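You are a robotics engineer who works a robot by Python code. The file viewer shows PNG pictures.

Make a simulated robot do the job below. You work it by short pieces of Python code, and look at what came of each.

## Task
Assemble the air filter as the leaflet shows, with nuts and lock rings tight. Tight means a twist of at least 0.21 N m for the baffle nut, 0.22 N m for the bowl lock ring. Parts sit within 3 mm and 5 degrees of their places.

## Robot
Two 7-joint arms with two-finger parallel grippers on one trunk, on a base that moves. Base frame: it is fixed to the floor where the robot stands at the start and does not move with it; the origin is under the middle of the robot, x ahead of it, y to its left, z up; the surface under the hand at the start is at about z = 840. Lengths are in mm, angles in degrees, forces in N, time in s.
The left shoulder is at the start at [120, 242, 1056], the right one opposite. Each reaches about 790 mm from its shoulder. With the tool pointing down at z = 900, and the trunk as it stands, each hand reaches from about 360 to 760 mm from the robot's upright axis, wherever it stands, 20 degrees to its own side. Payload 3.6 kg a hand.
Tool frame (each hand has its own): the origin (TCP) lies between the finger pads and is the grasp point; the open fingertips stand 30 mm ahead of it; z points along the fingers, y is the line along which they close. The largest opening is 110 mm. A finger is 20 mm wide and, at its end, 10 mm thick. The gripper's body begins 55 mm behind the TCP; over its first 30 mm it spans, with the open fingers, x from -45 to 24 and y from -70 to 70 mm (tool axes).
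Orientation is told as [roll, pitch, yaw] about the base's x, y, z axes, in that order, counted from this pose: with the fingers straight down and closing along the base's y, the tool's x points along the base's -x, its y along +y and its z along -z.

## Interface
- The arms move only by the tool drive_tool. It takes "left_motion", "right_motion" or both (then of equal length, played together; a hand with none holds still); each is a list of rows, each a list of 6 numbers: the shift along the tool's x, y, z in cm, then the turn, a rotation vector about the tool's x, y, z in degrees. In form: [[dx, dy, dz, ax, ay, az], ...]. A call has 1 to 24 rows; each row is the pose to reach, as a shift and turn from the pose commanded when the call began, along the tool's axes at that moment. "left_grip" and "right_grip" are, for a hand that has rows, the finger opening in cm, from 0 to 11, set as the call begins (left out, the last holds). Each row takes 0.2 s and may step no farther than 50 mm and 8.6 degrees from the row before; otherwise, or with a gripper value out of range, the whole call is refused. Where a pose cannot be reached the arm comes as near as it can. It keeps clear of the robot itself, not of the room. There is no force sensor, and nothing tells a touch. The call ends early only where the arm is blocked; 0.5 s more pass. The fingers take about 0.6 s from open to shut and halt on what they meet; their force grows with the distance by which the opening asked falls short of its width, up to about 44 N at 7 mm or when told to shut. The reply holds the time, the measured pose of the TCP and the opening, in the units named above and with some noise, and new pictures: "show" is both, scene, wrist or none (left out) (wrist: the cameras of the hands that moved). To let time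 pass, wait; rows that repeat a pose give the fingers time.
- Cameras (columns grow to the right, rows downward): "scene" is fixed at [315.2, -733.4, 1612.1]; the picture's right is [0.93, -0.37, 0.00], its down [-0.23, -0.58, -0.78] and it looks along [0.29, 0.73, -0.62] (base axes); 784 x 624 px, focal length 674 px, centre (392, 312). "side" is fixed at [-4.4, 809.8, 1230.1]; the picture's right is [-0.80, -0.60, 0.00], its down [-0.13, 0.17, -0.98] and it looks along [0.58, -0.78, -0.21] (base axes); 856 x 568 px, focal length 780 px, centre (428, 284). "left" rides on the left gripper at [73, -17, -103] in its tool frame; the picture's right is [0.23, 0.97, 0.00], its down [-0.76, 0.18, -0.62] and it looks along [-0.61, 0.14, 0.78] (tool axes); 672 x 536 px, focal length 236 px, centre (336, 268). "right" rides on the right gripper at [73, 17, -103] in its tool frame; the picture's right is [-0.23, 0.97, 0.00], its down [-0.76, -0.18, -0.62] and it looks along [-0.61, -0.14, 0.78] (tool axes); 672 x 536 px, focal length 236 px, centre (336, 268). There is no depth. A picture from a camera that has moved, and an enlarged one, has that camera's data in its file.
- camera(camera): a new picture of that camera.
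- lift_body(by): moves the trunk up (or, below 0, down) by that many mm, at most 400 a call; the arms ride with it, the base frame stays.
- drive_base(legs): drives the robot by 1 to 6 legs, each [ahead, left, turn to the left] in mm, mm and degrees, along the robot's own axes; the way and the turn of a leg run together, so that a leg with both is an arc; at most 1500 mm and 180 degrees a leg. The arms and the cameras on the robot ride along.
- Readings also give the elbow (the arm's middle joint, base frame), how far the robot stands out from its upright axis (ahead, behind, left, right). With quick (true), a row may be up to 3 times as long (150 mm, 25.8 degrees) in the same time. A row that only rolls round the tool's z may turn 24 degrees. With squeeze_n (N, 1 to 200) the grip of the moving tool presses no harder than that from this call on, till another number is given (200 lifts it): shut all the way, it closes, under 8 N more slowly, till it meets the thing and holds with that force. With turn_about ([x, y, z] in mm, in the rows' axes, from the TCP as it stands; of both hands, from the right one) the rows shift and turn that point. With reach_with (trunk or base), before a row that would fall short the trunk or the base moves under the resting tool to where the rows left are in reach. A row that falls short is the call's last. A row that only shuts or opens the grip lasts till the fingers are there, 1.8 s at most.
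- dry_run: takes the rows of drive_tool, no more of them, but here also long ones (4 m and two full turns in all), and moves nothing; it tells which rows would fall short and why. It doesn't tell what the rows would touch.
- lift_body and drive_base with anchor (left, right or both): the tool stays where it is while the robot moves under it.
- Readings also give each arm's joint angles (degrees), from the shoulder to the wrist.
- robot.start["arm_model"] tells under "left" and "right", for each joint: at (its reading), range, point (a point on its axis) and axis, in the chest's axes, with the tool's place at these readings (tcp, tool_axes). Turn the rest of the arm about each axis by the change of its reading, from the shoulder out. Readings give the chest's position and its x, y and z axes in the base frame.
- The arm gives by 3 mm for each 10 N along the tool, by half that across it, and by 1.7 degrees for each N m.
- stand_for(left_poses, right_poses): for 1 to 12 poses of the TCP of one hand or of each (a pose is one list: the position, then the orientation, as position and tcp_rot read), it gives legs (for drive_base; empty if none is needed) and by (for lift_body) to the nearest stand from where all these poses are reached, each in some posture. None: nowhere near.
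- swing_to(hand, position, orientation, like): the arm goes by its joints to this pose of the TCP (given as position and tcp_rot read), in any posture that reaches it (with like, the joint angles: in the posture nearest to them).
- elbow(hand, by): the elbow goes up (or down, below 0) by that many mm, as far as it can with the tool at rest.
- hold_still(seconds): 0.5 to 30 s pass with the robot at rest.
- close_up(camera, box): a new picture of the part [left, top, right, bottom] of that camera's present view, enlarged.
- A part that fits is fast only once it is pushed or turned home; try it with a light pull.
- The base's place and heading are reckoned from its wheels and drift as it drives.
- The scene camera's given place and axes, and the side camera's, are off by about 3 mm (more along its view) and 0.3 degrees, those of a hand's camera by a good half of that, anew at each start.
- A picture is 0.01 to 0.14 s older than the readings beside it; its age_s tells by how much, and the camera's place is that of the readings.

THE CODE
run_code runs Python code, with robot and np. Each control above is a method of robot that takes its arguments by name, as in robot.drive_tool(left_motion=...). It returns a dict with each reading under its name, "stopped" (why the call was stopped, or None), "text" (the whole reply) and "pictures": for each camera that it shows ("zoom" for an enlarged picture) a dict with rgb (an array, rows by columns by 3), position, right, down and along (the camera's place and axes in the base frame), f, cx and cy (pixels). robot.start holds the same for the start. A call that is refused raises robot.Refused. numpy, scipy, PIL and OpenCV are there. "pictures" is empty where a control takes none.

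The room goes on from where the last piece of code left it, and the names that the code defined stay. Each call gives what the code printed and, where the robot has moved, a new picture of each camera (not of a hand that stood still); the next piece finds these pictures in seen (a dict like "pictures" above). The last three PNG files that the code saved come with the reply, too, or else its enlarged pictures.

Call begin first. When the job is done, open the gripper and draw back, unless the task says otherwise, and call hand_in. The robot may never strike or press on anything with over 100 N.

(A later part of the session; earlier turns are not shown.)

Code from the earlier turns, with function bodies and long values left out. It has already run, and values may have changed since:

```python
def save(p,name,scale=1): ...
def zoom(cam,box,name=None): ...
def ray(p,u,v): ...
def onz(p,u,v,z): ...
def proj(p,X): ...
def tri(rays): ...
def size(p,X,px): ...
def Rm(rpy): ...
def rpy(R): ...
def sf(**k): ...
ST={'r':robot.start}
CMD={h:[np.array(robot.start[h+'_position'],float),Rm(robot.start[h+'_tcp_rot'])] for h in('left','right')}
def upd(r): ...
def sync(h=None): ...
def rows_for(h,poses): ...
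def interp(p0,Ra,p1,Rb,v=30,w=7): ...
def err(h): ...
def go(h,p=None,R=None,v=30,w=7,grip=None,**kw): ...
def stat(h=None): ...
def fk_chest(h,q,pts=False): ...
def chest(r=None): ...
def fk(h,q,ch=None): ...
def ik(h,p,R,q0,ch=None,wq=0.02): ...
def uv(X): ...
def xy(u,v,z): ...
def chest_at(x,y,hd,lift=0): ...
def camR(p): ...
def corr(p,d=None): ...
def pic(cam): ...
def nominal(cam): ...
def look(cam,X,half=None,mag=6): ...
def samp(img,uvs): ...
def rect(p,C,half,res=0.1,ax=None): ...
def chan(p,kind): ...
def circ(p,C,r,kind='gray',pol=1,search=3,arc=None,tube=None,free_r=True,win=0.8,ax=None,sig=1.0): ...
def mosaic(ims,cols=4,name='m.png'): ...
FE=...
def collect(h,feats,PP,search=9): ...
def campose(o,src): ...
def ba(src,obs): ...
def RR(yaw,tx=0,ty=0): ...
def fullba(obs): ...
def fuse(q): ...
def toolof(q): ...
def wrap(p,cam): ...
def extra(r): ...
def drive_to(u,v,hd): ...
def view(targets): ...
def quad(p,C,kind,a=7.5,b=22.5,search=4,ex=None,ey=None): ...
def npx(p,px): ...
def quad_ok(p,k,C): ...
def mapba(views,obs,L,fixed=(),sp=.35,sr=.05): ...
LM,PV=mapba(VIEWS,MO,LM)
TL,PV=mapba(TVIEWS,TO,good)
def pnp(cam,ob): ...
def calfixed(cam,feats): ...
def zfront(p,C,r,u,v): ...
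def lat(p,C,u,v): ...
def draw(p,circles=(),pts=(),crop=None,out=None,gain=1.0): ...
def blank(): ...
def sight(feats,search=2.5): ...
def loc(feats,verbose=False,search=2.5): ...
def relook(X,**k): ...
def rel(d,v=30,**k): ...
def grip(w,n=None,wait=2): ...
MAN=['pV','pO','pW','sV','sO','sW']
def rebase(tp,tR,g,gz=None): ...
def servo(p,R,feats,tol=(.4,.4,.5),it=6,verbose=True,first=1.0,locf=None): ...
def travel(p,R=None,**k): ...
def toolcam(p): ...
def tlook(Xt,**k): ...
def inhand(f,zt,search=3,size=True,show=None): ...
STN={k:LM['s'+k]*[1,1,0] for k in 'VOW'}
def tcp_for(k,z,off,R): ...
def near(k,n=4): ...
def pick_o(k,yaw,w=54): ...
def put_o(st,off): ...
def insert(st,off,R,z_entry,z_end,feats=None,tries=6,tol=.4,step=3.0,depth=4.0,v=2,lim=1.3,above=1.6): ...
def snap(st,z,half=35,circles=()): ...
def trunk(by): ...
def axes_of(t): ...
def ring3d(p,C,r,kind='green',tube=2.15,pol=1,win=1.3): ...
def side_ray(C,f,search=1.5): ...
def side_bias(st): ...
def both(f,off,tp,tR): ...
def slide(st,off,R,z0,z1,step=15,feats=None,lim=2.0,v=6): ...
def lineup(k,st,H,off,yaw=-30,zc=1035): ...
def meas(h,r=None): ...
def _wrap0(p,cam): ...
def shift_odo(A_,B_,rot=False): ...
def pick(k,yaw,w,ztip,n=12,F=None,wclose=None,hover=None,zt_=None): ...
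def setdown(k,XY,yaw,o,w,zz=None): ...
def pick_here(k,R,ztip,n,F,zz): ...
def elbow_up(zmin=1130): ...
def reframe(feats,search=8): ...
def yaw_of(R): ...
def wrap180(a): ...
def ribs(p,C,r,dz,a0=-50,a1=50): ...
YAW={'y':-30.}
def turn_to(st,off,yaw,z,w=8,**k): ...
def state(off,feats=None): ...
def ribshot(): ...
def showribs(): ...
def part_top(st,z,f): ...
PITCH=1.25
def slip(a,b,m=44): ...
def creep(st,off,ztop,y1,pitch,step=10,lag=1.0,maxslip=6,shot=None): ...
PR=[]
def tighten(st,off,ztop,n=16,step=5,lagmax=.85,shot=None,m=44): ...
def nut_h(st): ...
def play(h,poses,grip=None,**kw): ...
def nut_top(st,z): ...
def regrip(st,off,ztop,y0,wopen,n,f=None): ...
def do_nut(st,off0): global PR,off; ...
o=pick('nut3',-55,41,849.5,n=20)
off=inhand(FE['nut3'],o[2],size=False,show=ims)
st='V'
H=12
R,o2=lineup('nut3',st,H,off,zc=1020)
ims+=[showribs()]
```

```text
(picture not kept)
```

```python
def lineup(k,st,H,off,yaw=-30,zc=1035):
    R=RR(yaw);travel(STN[st]+[0,0,zc],R)
    servo(tcp_for(st,966+H+12,off,R),R,MAN,tol=(1,1,1.5))
    tp,tR=servo(tcp_for(st,966+H+3,off,R),R,MAN,tol=(.6,.6,1),first=.6)
    o2,p1,p2=both(FE[k],off,tp,tR);C=tp+tR@off
    ims.append(draw(look('side',C-[0,0,H/2]),[(C,4.5),(LM['s'+st],3)],crop=(C-[0,0,H/2+3],H/2+15),out=350))
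    return R,o2
ims=[];off=inhand(FE['nut3'],19.5,size=False)
R,o2=lineup('nut3',st,H,off,zc=1020);assert np.linalg.norm(o2-off)<1.5
hit=do_nut('V',.4*off+.6*o2)
loc(MAN);ims+=[showribs()];snap(st,945,half=35);mosaic(ims,4)
```

```text
inhand [-0.2  -0.06 19.5 ] r 4.35 n 0.72 by size [ 0.67  0.14 18.05]
 servo 5 [-0.53 -0.1   0.15] [-0.08 -0.02 -0.15] n 9
 servo 4 [-0.07 -0.39 -0.3 ] [-0.02 -0.05 -0.14] n 9
 both [-0.01 -0.08 19.11] [0.07 0.07] n 0.8 0.8666666666666667
 servo 1 [-0.2  -0.22  0.25] [-0.04 -0.05 -0.13] n 9
  z 976.6 [0.52 0.24 0.54]
  z 973.6 [-0.13  0.63  0.14]
  z 970.6 [ 0.42 -0.35  0.32]
  z 970.0 [ 0.36 -0.31  1.  ]
968.5 [-0.13  0.04  0.33] nut top 968.84
967.3 [-0.13  0.04  1.52] nut top 968.83
yaw -271 top 967.82 e [0.05 0.11 1.33] er [-0.37 -0.01 -0.29] n 13 w 27.1 q7 153.7
 side: top 967.94 lat 0.23 n 0.69 expected 967.99
yaw -271 top 966.87 e [0.06 0.15 0.29] er [ 0.16  0.26 -0.12] n 13 w 26.2 q7 154.0
 side: top 966.87 lat 0.21 n 0.74 expected 966.88
yaw -271 top 965.72 e [-0.09 -0.76  0.21] er [-0.   -0.22 -0.21] n 13 w 27.5 q7 154.9
 side: top 965.81 lat 0.19 n 0.77 expected 965.81
yaw -271 top 964.55 e [-0.04 -0.18  0.11] er [ 0.14 -0.1   0.08] n 13 w 26.6 q7 154.7
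 side: top 964.76 lat 0.21 n 0.71 expected 964.75
-144 lag -0.27/-0.34 slip 0.00 z 964.11 | -152 lag -0.17/-0.25 slip 0.00 z 964.12 | -160 lag -0.27/-0.29 slip 0.00 z 964.05 | -168 lag -0.37/-0.32 slip 0.00 z 963.99 | -176 lag -0.07/-0.06 slip 0.00 z 964.09 | -184 lag 0.13/0.05 slip 0.00 z 963.98 | -192 lag -0.07/-0.06 slip 0.00 z 964.35 | -200 lag 0.13/0.05 slip 0.00 z 964.11 | -208 lag 0.03/-0.01 slip 0.00 z 964.57 | -216 lag 0.33/0.12 slip -0.25 z 964.21 | -224 lag 0.53/0.10 slip -0.25 z 963.71 | -232 lag 0.13/-0.00 slip -0.50 z 964.06 | -240 lag 0.43/0.29 slip -0.50 z 963.95 | -248 lag 0.53/0.24 slip -0.25 z 963.91 | -256 lag 0.23/0.01 slip -3.50 z 963.77 | -264 lag 0.33/0.15 slip -5.50 z 963.65 | 
 side: top 963.81 lat 0.23 n 0.69 expected 963.60
25 lag 0.13/0.15 slip -7.00 z 963.77 | 17 lag 0.73/0.56 slip -4.00 z 963.70 | 9 lag 0.83/0.54 slip -0.75 z 963.66 | 1 lag 0.83/0.44 slip -0.50 z 963.64 | -6 lag 1.03/0.73 slip -0.50 z 963.65 | -14 lag 1.03/0.64 slip -0.50 z 963.64 | -22 lag 1.13/0.76 slip -0.50 z 963.60 | -30 lag 0.93/0.59 slip -0.75 z 963.69 | -38 lag 1.03/0.59 slip -0.25 z 963.62 | -46 lag 1.33/0.80 slip -0.75 z 963.73 | -54 lag 0.83/0.56 slip -5.50 z 963.56 | -62 lag 0.83/0.60 slip -5.00 z 963.76 | -70 lag 0.43/0.39 slip -8.00 z 963.68 | 
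stalled True
final (np.float64(963.7261774997469), 0.2337944236771166, 0.7555555555555555)
at 1133 s; pictures: scene, right, side, m.png
```

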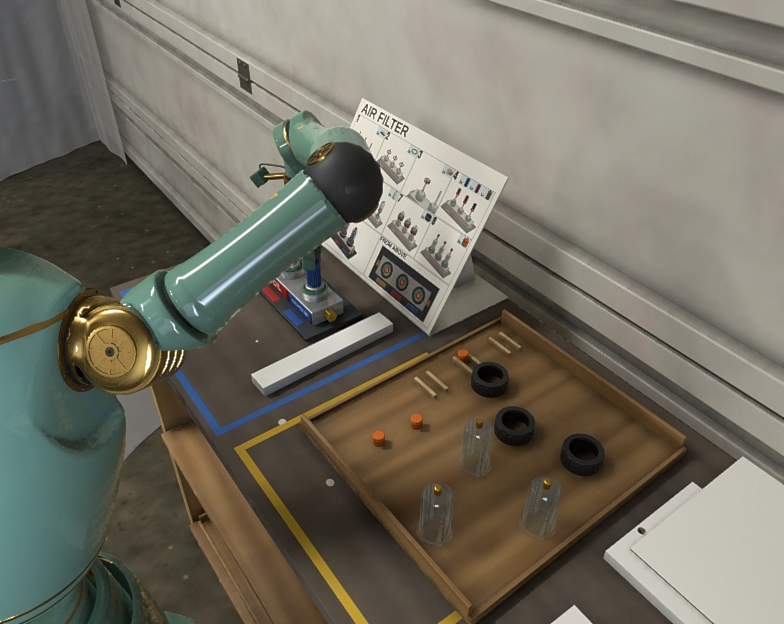

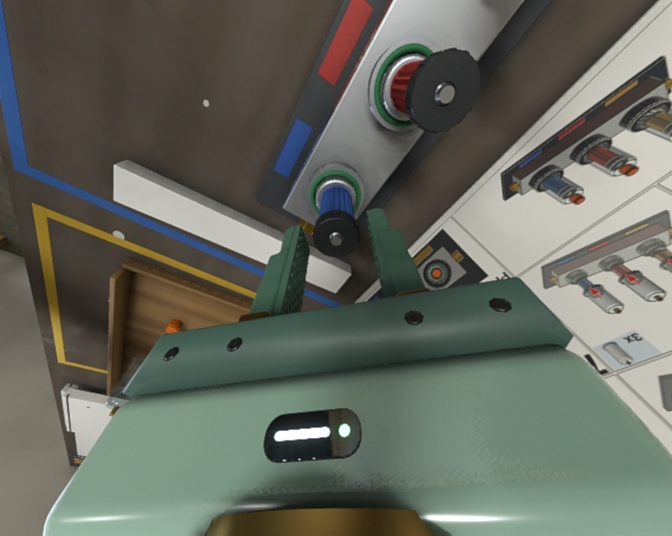

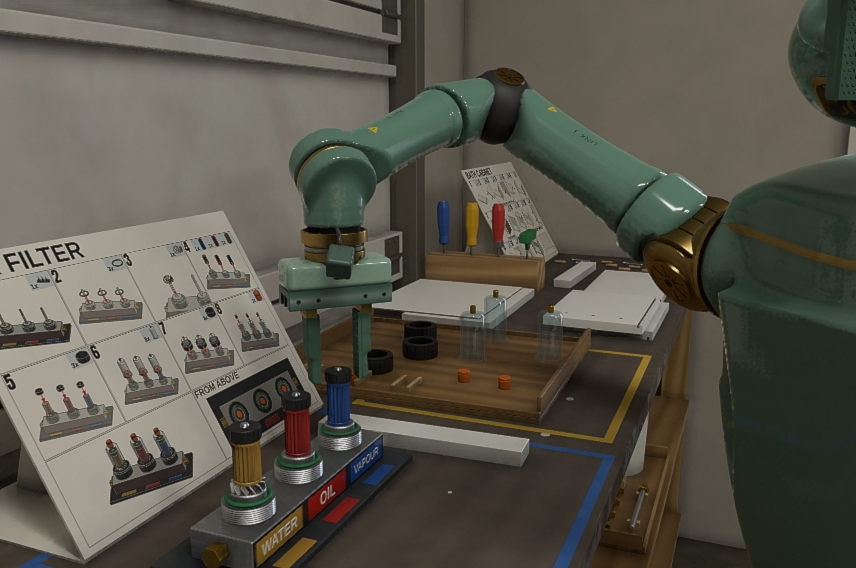

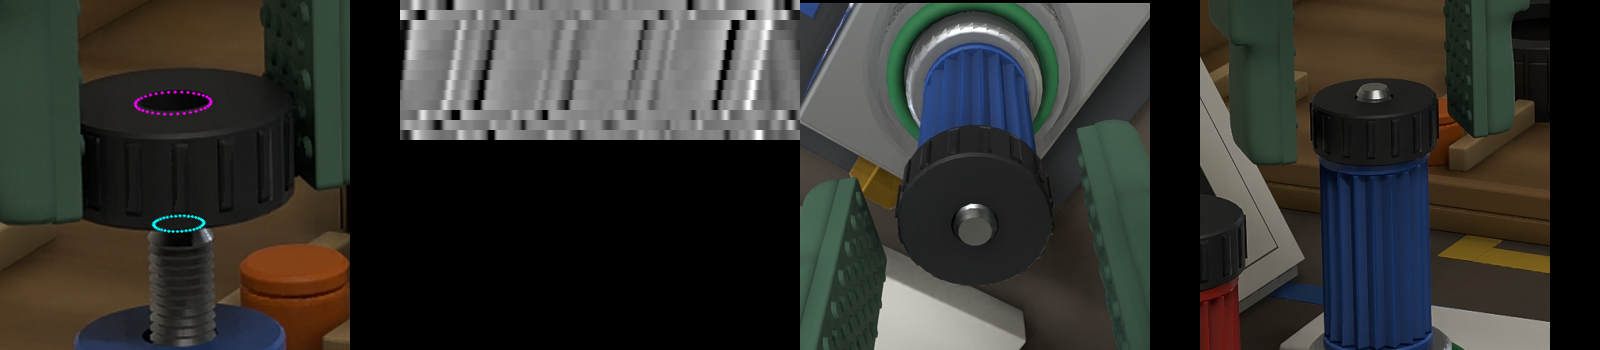

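```python
rel([0,0,15],v=8);travel([*CMD['right'][0][:2],1030])
def via(z,yaw=-35):
    travel([570,110,z],RR(yaw));elbow_up(1235)
via(1030)
chk=look('side',STN['O']+[0,0,925],mag=3.6);save(chk,'z1.png')
for k in 'VOW':
    p=look('side',STN[k]+[0,0,900]);az=np.degrees(np.arctan2(*(p['position']-STN[k])[[1,0]]))
    o=circ(p,STN[k]+[0,0,897],19.1,kind='green',pol=0,search=0,arc=[(az-70,az+70)],free_r=False,tube=None) if False else None
ZT=1030
travel([620,-100,1030],RR(-50));stat('right')
ims=[];o=pick('bowlB',-55,56,890,n=15,F=['ring2','ring1','ring3','cap2']);stat('right');print(ST['r']['right_elbow'])
def nipple_in_hand(zt):
    p=tlook([0,0,zt+6],half=16);a=circ(p,[0,0,zt+12.1],4.65,kind='warm',pol=-1,search=2,arc=[(-70,95)],free_r=False);b=circ(p,[0,0,zt+1],4.65,kind='warm',pol=-1,search=2,arc=[(120,265)],free_r=False)
    print(' nipple base',a['C'],a['n'],'top',b['C'],b['n']);ims.append(draw(p,[(a['C'],4.65),(b['C'],4.65)],crop=([0,0,zt+6],14),out=350));return a['C'],b['C']
nipple_in_hand(o[2]);mosaic(ims)
```

```text
elbow 1217.0 -> 1257.1 []
right [616.6, -99.2, 1031.3] [0.0, 0.3, -49.8] w 40.1 q [55.0, 136.9, -49.5, 110.9, -86.2, 95.8, -115.7] err [-0.01 -0.15  0.52] [0.09 0.08 0.01]
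 servo 1 [-0.4  -0.15 -0.63] [ 0.09 -0.19  0.12] n 2
 servo 2 [ 0.07 -0.54 -0.35] [ 0.05 -0.14  0.15] n 1
w 39.1 part in tool [  0.48   0.27 -17.44]
right [655.6, -202.7, 1029.1] [0.0, 0.2, -54.6] w 39.1 q [56.7, 139.1, -62.2, 95.5, -85.2, 96.1, -132.6] err [-0.29 -0.27 -0.36] [0.08 0.01 0.13]
[379.8, -289.5, 1255.2]
 nipple base [-0.46 -0.17 -5.34] 1.0 top [ -0.53  -0.14 -16.44] 1.0
at 1153 s; pictures: scene, right, side, z1.png, m.png
```

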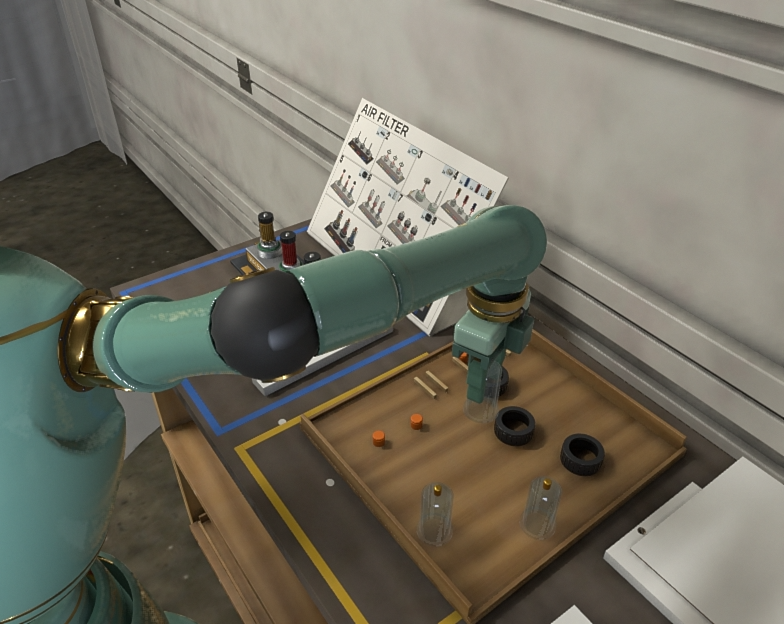

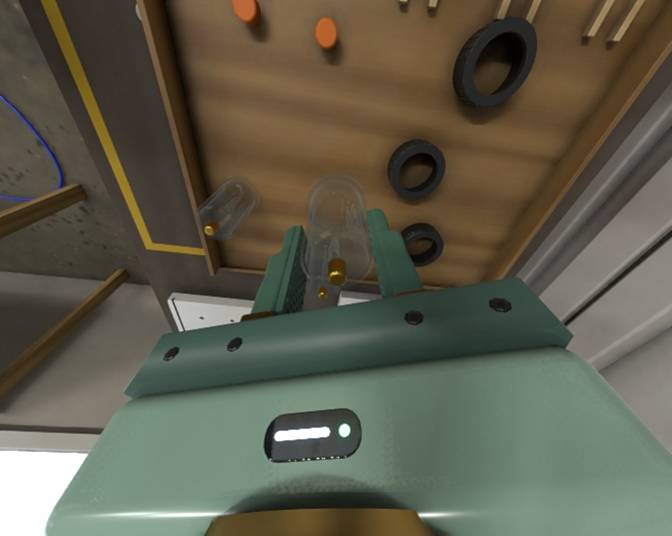

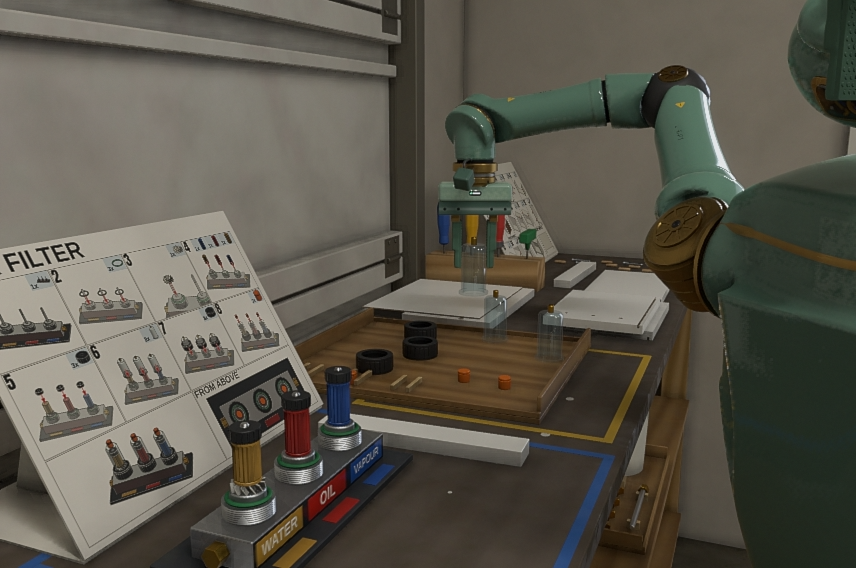

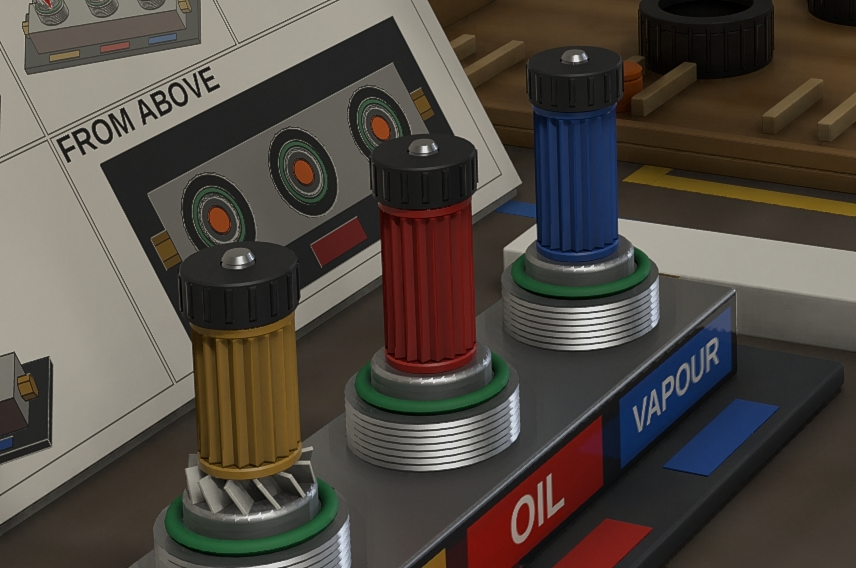

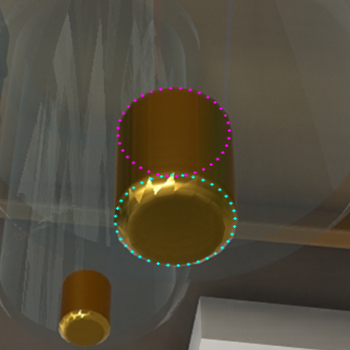

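```python
def nipple_both(off,tp,tR):
    C=tp+tR@off-[0,0,12.1];rs=[]
    for p in(relook(C+[0,0,6],half=16),look('side',C)):
        az=np.degrees(np.arctan2(*(p['position']-C)[[1,0]]));a=circ(p,C,4.65,kind='warm',pol=-1,search=2,arc=[(az-85,az+85)],free_r=False,win=.6);rs.append(ray(p,*a['px']));n=a['n']
    X,e=tri(rs);o=tR.T@(X+[0,0,12.1]-tp);print(' both',o,np.round(e,2),n);ims.append(draw(p,[(X,4.65),(X-[0,0,77.5],23.5)],crop=(X-[0,0,35],55),out=400));return o
def bowl_over(st,off):
    R=RR(-30);zc=1075
    travel([*CMD['right'][0][:2],zc]);travel([570,110,zc],RR(-35));travel(STN[st]+[0,0,zc],R)
    tp,tR=servo(tcp_for(st,970+89.6,off,R),R,MAN,tol=(.7,.7,1.5))
    return R,nipple_both(off,tp,tR)
st='W';ims=[];R,o2=bowl_over(st,np.array([0,0,-17.6]));stat('right');mosaic(ims)
```

```text
NOTE ['right hand out of reach, approached as far as the arm can: row 10 (row 10: joint 2 at its end (1 is at the shoulder); short by 15.0 mm and 0.0 degrees)']
right [511.9, 370.0, 1073.3] [0.0, 0.3, -30.0] w 39.1 q [-51.3, 146.7, 84.0, 68.3, -121.1, 130.6, -101.6] err [  2.97 -16.53  -1.7 ] [ 0.15  0.26 -0.17]
Traceback (most recent call last):
  File "code30", line 15, in travel
    r=go('right',p,R,**k);rebase(*meas('right'),.6);return r
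  File "code9", line 40, in go
    return play(h,interp(*CMD[h],p,R,v,w),grip,**kw)
  File "code64", line 12, in play
    r=_play0(h,poses,grip,**kw)
  File "code17", line 18, in play
    stat(h); sync(h); raise RuntimeError('stopped or off')
                      ^^^^^^^^^^^^^^^^^^^^^^^^^^^^^^^^^^^^
RuntimeError: stopped or off
at 1159 s; pictures: scene, right, side
```

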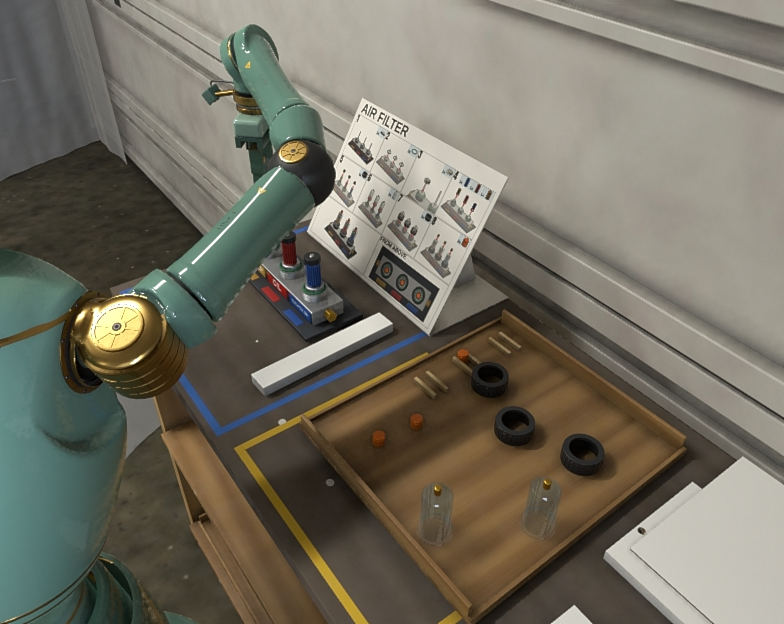

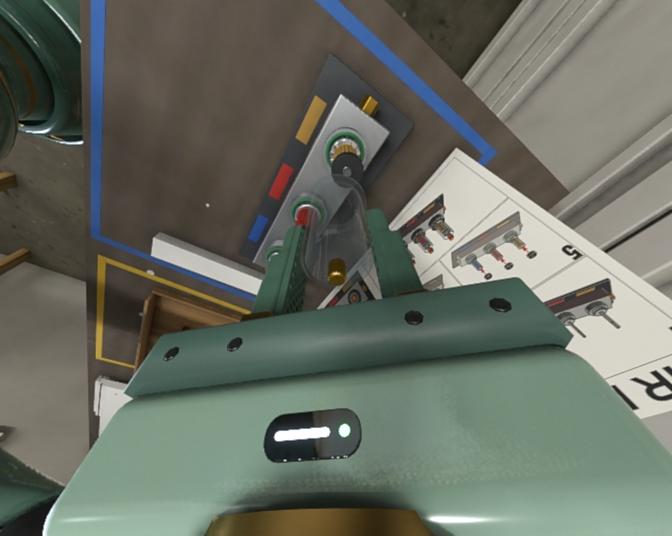

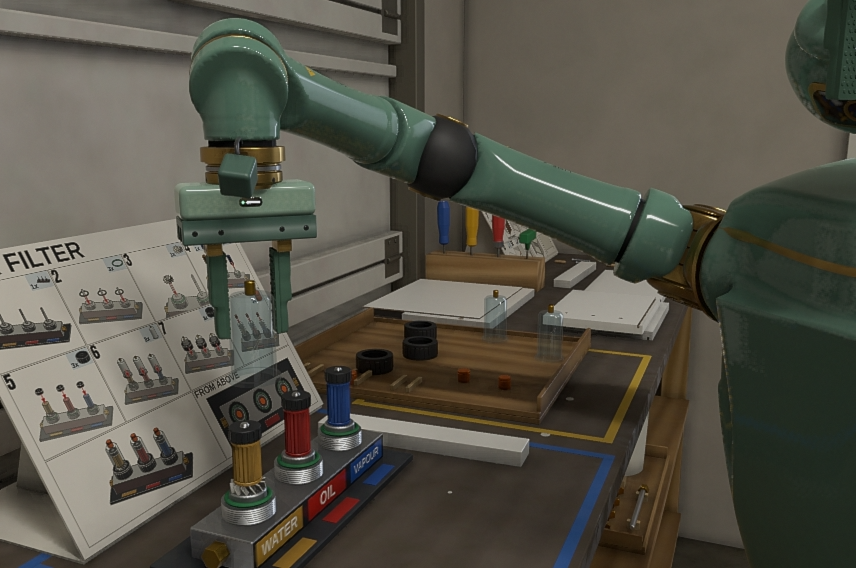

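```python
upd(robot.hold_still(seconds=.5));sync('right')
travel([570,110,1070],RR(-35));elbow_up(1250);travel([590,-120,1055],RR(-50));stat('right');print(ST['r']['right_elbow'])
def to_A():
    for i in range(6):
        if ST['r']['right_joint angles'][0]>88: break
        r=upd(robot.elbow(hand='right',by=-30));print(r['right_elbow'],r['right_joint angles'],extra(r))
    rebase(*meas('right'),.6)
to_A()
for p in([590,-20,1060],[570,110,1065],[545,250,1065]):
    travel(p,RR(-40));print(ST['r']['right_elbow'],ST['r']['right_joint angles'])
blank()
```

```text
elbow 1142.4 -> 1265.4 []
right [585.0, -121.4, 1055.8] [0.1, 0.2, -49.8] w 38.9 q [67.7, 138.5, -49.2, 114.6, -95.5, 110.5, -120.1] err [-0.67 -0.99  0.32] [0.09 0.02 0.01]
[365.9, -311.3, 1226.9]
[383.7, -322.7, 1198.3] [74.2, 134.2, -49.2, 114.7, -104.0, 119.2, -121.4] []
[396.8, -326.2, 1167.4] [81.7, 130.0, -49.9, 114.7, -113.6, 129.4, -124.7] []
[406.7, -324.2, 1142.8] [89.5, 126.0, -51.8, 114.7, -124.5, 140.6, -129.8] []
[484.8, -265.4, 1142.7] [77.6, 108.8, -37.1, 115.3, -126.1, 142.8, -122.3]
[526.7, -167.9, 1192.3] [7.3, 109.2, 26.2, 110.0, -108.8, 124.3, -96.3]
[521.5, -35.4, 1255.1] [-22.3, 132.8, 44.7, 93.1, -90.9, 106.2, -83.1]
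at 1172 s; pictures: scene, right, side, m.png
```

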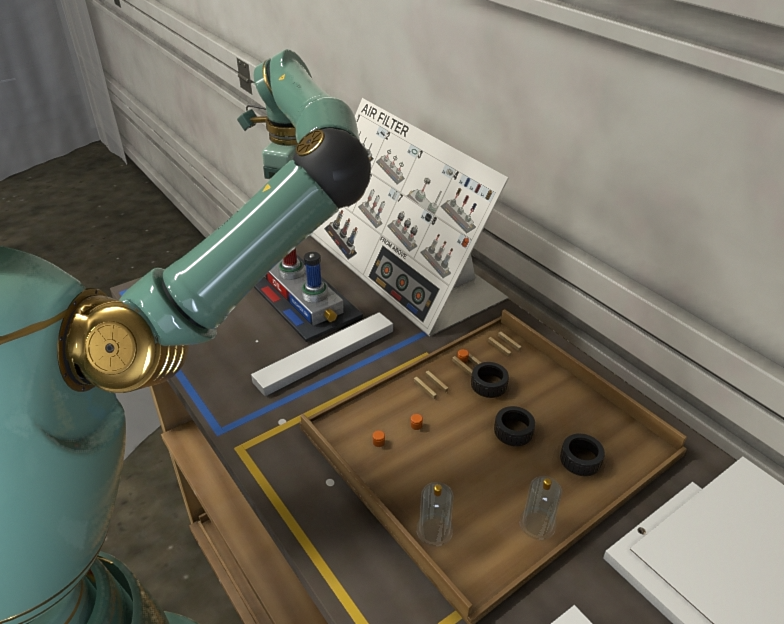

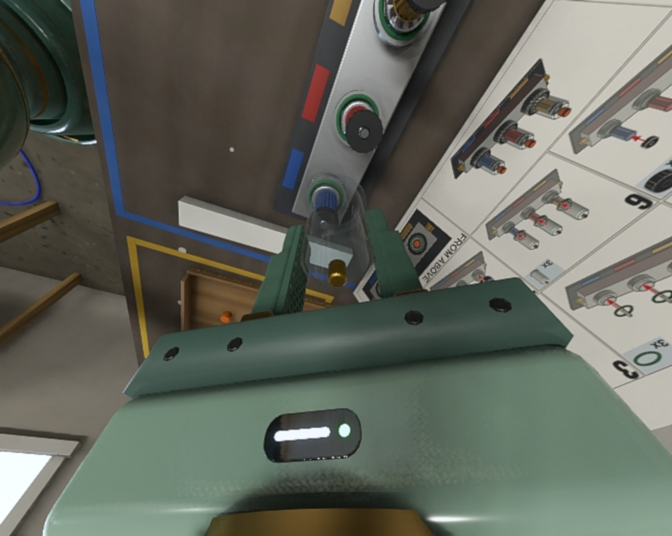

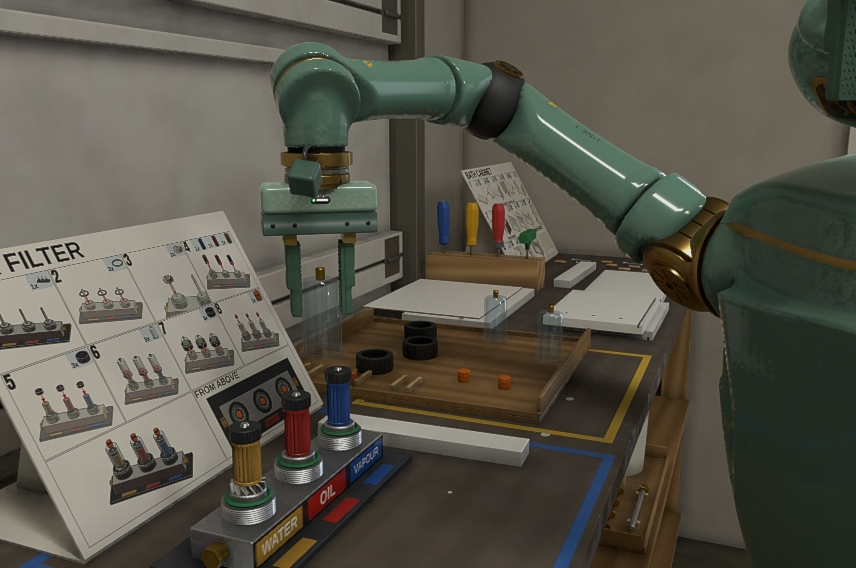

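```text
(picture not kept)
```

```python
def bowl_over(st,off,zc=1062):
    R=RR(-30);travel(STN[st]+[0,0,zc],R)
    tp,tR=servo(tcp_for(st,970+89.6,off,R),R,MAN,tol=(.7,.7,1.5))
    return R,nipple_both(off,tp,tR)
st='O';ims=[];R,o2=bowl_over(st,np.array([0,0,-17.6]));stat('right');mosaic(ims)
```

```text
servo 4 [-0.6   0.46  0.06] [ 0.17 -0.06 -0.05] n 14
 both [ -0.63   0.01 -18.3 ] [0.03 0.03] 0.40350877192982454
right [530.5, 302.9, 1042.2] [-0.3, 0.0, -29.9] w 38.5 q [-30.0, 139.5, 48.0, 86.5, -88.4, 102.2, -90.4] err [ 0.22 -1.18  0.24] [-0.16  0.12 -0.1 ]
at 1177 s; pictures: scene, right, side, m.png
```

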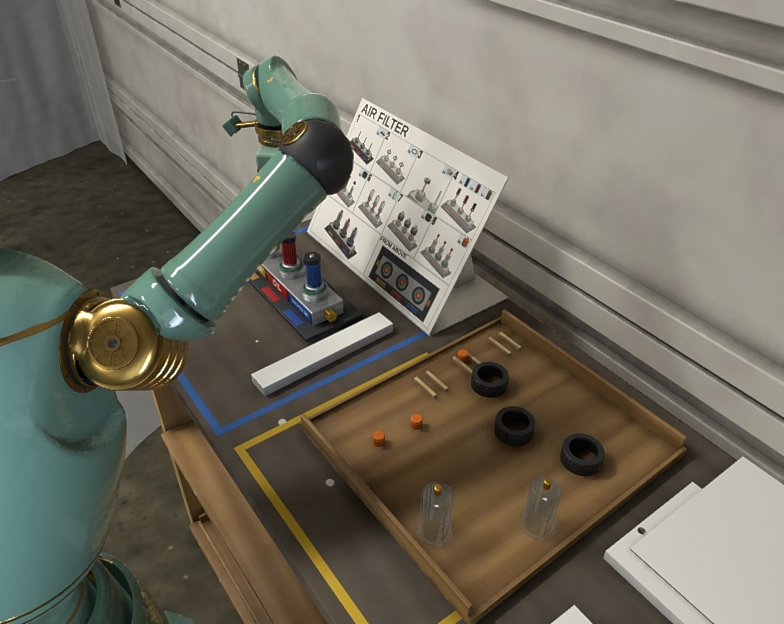

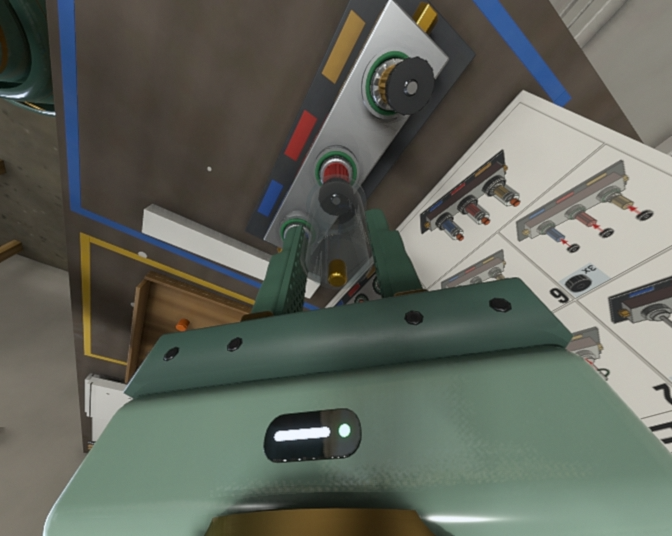

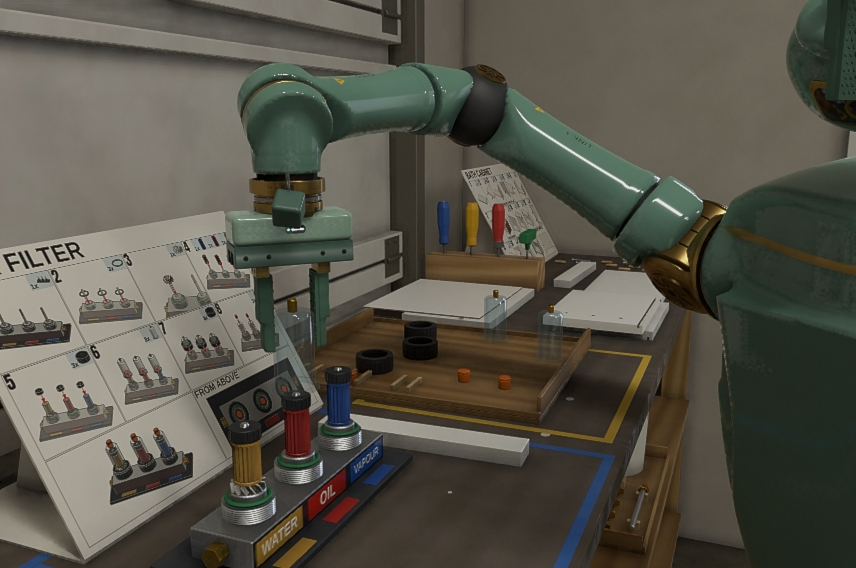

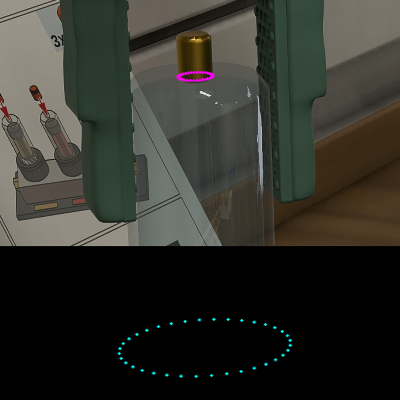

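```python
tp,tR=loc(MAN);C=tp+tR@o2
def flange(C):
    p=relook(C-[0,0,87],half=30);s_=look('side',C-[0,0,75])
    az=np.degrees(np.arctan2(*(p['position']-C)[[1,0]]))
    a=circ(p,C-[0,0,89.6],23.5,kind='log',pol=0,search=1.5,arc=[(az-75,az+75)],free_r=False,win=.5);print(' flange',a['C']-C,a['n'])
    ims.extend([draw(p,[(C-[0,0,89.6],23.5)],crop=(C-[0,0,87],30),out=500,gain=1.6),draw(s_,[(C-[0,0,89.6],23.5),(C-[0,0,50],20)],crop=(C-[0,0,75],35),out=500,gain=1.6)])
ims=[];flange(C);mosaic(ims)
```

```text
flange [ -0.07  -0.33 -89.6 ] 0.76
at 1178 s; pictures: scene, side, m.png
```

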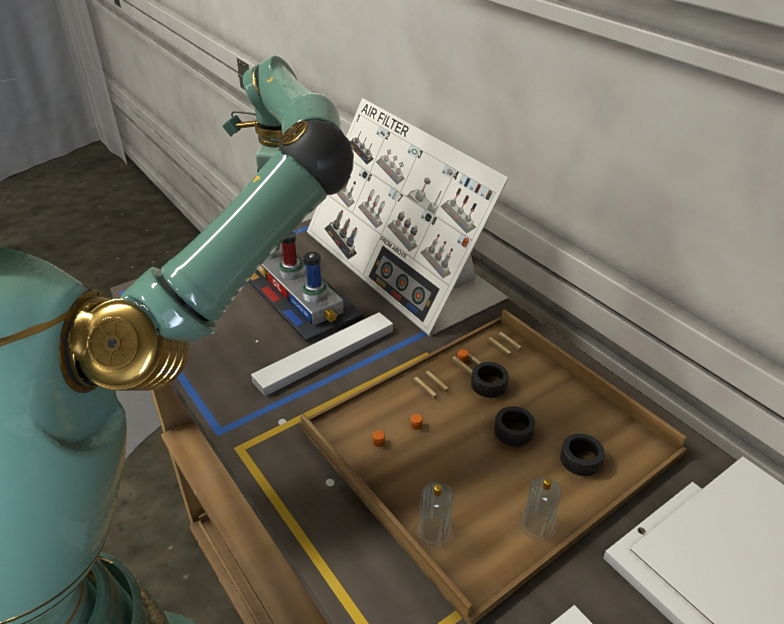

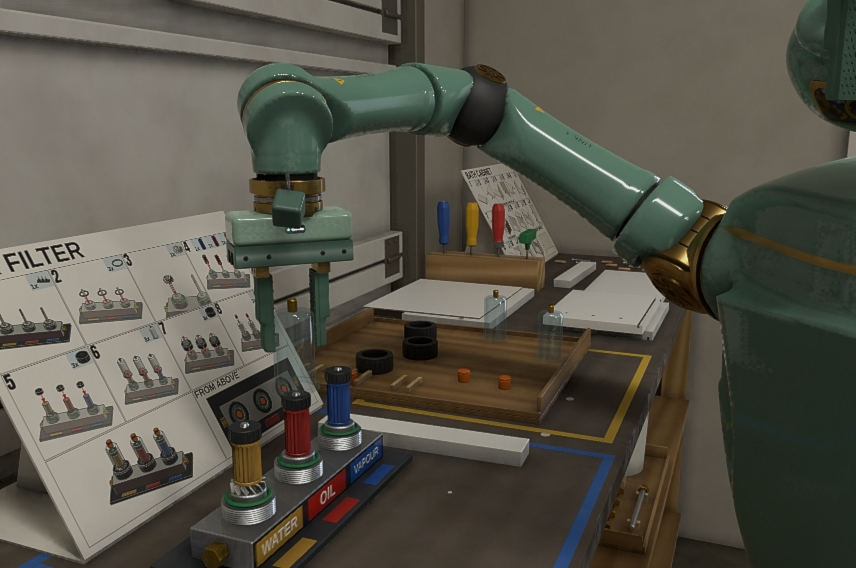

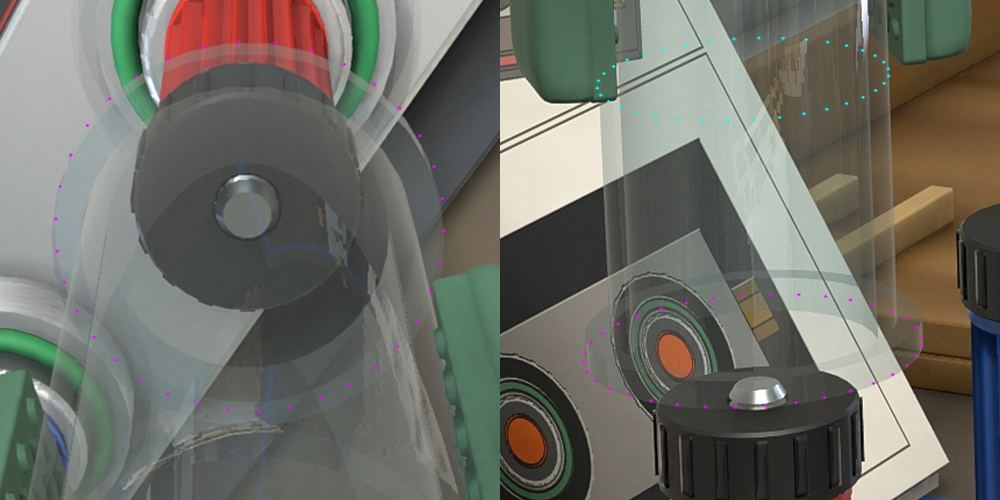

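```python
HB=89.6
def put_bowl(st,off):
    R=RR(-30)
    servo(tcp_for(st,967+HB,off,R),R,MAN,tol=(.6,.6,1),first=.6)
    assert slide(st,off,R,967+HB,959+HB,step=4)
    assert slide(st,off,R,959+HB,915+HB,step=22,v=8)
    assert slide(st,off,R,915+HB,907+HB,step=4)
    ok=insert(st,off,R,904.2+HB,900+HB,depth=4.2,step=2);print(ok)
    if not ok: return False
    for z in(899,898,897):
        go('right',tcp_for(st,z+HB,off,R),R,v=2);tp,tR=loc(MAN);e=tp-CMD['right'][0];print(z,e,'bottom %.2f'%((tp+tR@off)[2]-HB))
        if e[2]>1.3: break
    return True
off=o2+[.1,-.1,0];ok=put_bowl('O',off)
ims=[];snap(st,905,half=32);nipple_in_hand(off[2]);mosaic(ims)
```

```text
servo 3 [-0.1   0.29  0.26] [-0.26  0.1  -0.03] n 14
  z 1052.6 [-0.35  0.3  -0.84]
  z 1048.6 [ 0.82  0.36 -0.36]
  z 1026.6 [ 0.32 -0.37  0.59]
  z 1004.6 [ 0.37 -0.95  0.64]
  z 1000.6 [ 0.37 -1.33  0.83]
  z 996.6 [-0.19 -0.48  0.14]
 servo 2 [-0.35  0.11 -0.2 ] [-0.15  0.02  0.04] n 10
  z 993.4 [ 0.14 -0.21  0.05]
  z 991.4 [ 0.09 -0.64 -0.72]
  z 989.6 [-0.48 -0.36 -0.53]
True
899 [-0.46 -0.36  0.47] bottom 899.47
898 [-0.65 -0.58  1.4 ] bottom 899.40
 nipple base [-0.64  0.   -6.2 ] 1.0 top [ -0.5    0.01 -17.3 ] 1.0
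at 1196 s; pictures: scene, right, side, m.png
```

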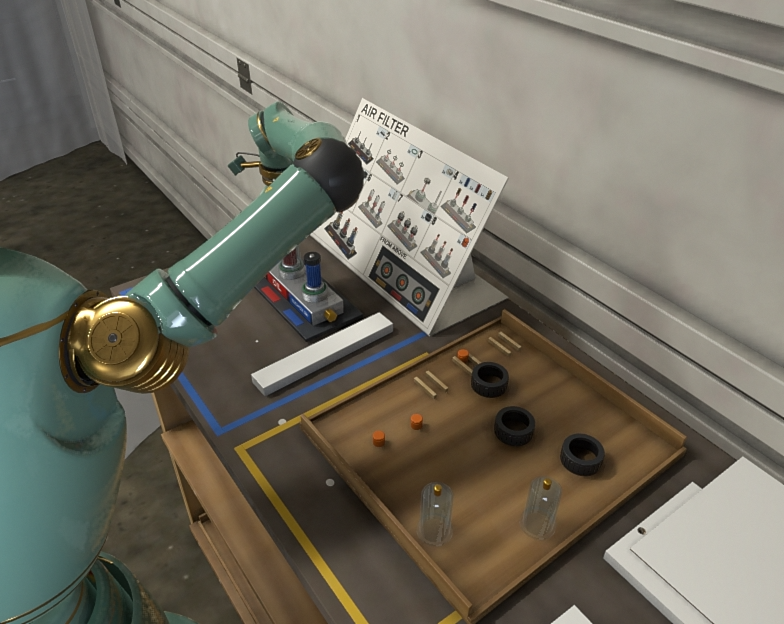

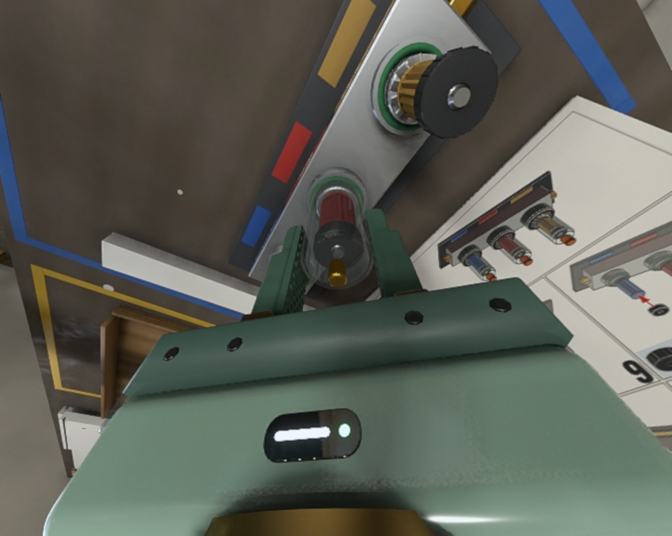

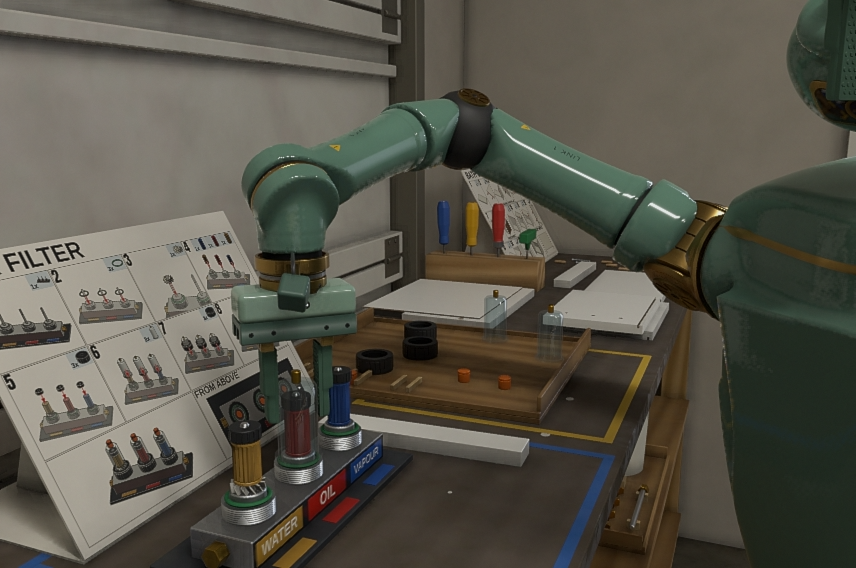

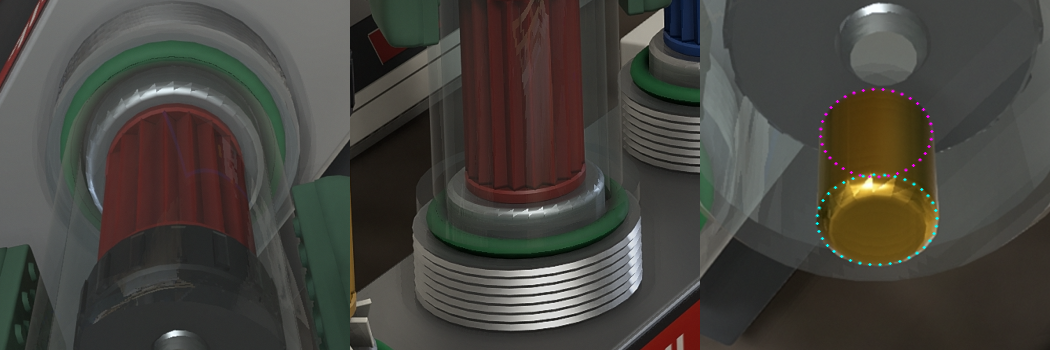

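```python
rel([0,0,1.2]);grip(56,wait=3);rel([0,0,20],v=8);travel([*CMD['right'][0][:2],1045]);via(1045)
def nipple_world(X,verbose=True):
    p=relook(X-[0,0,6],half=16);az=np.degrees(np.arctan2(*(p['position']-X)[[1,0]]))
    a=circ(p,X-[0,0,12.1],4.65,kind='warm',pol=-1,search=3,arc=[(az-85,az+85)],free_r=False,win=.6)
    b=circ(p,X-[0,0,1.1],4.65,kind='warm',pol=-1,search=3,arc=[(az+105,az+255)],free_r=False,win=.6)
    if verbose: print(' nipple',a['C']-X,a['n'],b['C']-X,b['n'])
    return np.r_[(a['C'][:2]+b['C'][:2])/2,X[2]],min(a['n'],b['n'])
def pick_bowl(k,yaw,F):
    X=TL[k];travel([X[0],X[1],1030],RR(yaw),grip=56);travel([X[0],X[1],985]);loc(F);C,n=nipple_world(X)
    if n>.7: TL[k]=C
    o=pick(k,yaw,56,890,n=15,F=F,zt_=985);a,b=nipple_in_hand(o[2]);travel([*CMD['right'][0][:2],1062]);return np.r_[(a[:2]+b[:2])/2,o[2]]
travel([620,-120,1040],RR(-60));ims=[]
o=pick_bowl('bowlC',-70,['ring2','ring3','ring1']);stat('right')
travel([620,-120,1062],RR(-50));travel([570,110,1062],RR(-35))
st='V';R,o2=bowl_over(st,o);tp,tR=loc(MAN);flange(tp+tR@o2);assert np.linalg.norm(o2-o)<2
off=o2;ok=put_bowl(st,off)
ims=ims[2:];snap(st,905,half=32);mosaic(ims)
```

```text
elbow 1179.0 -> 1258.6 []
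 nipple [  0.55  -1.09 -12.1 ] 1.0 [ 0.59 -1.02 -1.1 ] 0.98
 servo 2 [-0.16  0.13 -0.58] [-0.12 -0.2  -0.09] n 1
 servo 2 [ 0.53 -0.41 -0.17] [0.08 0.09 0.1 ] n 1
w 39.8 part in tool [  0.35  -0.06 -18.25]
 nipple base [-0.26 -0.06 -6.15] 1.0 top [ -0.19   0.06 -17.25] 0.9591836734693877
right [685.8, -322.3, 1061.8] [0.0, 0.0, -70.3] w 39.8 q [55.1, 135.7, -68.9, 67.2, -87.1, 107.0, -146.4] err [-0.69 -0.67 -0.08] [ 0.03  0.02 -0.07]
 servo 1 [ 0.39 -0.3   0.97] [-0.01 -0.05 -0.24] n 9
 both [ -0.27  -0.06 -18.45] [0.11 0.11] 0.47368421052631576
 flange [ -0.14   0.01 -89.6 ] 0.7
 servo 1 [-0.29  0.2   0.38] [-0.04 -0.08  0.26] n 9
  z 1052.6 [ 0.32 -0.47  0.32]
  z 1048.6 [-0.13  0.52  0.53]
  z 1026.6 [ 0.88 -0.53  0.63]
  z 1004.6 [1.4  0.54 0.58]
  z 1000.6 [0.38 0.05 0.84]
  z 996.6 [0.66 0.53 1.17]
 servo 5 [ 0.39 -0.27 -0.71] [ 0.13 -0.17 -0.2 ] n 5
  z 993.4 [-0.17  0.45 -0.18]
  z 991.4 [ 0.46 -0.3   0.29]
  z 989.6 [ 0.51 -0.49 -0.49]
True
899 [ 0.61 -0.29  0.53] bottom 899.53
898 [ 0.53 -0.24  1.44] bottom 899.44
at 1249 s; pictures: scene, right, side, m.png
```

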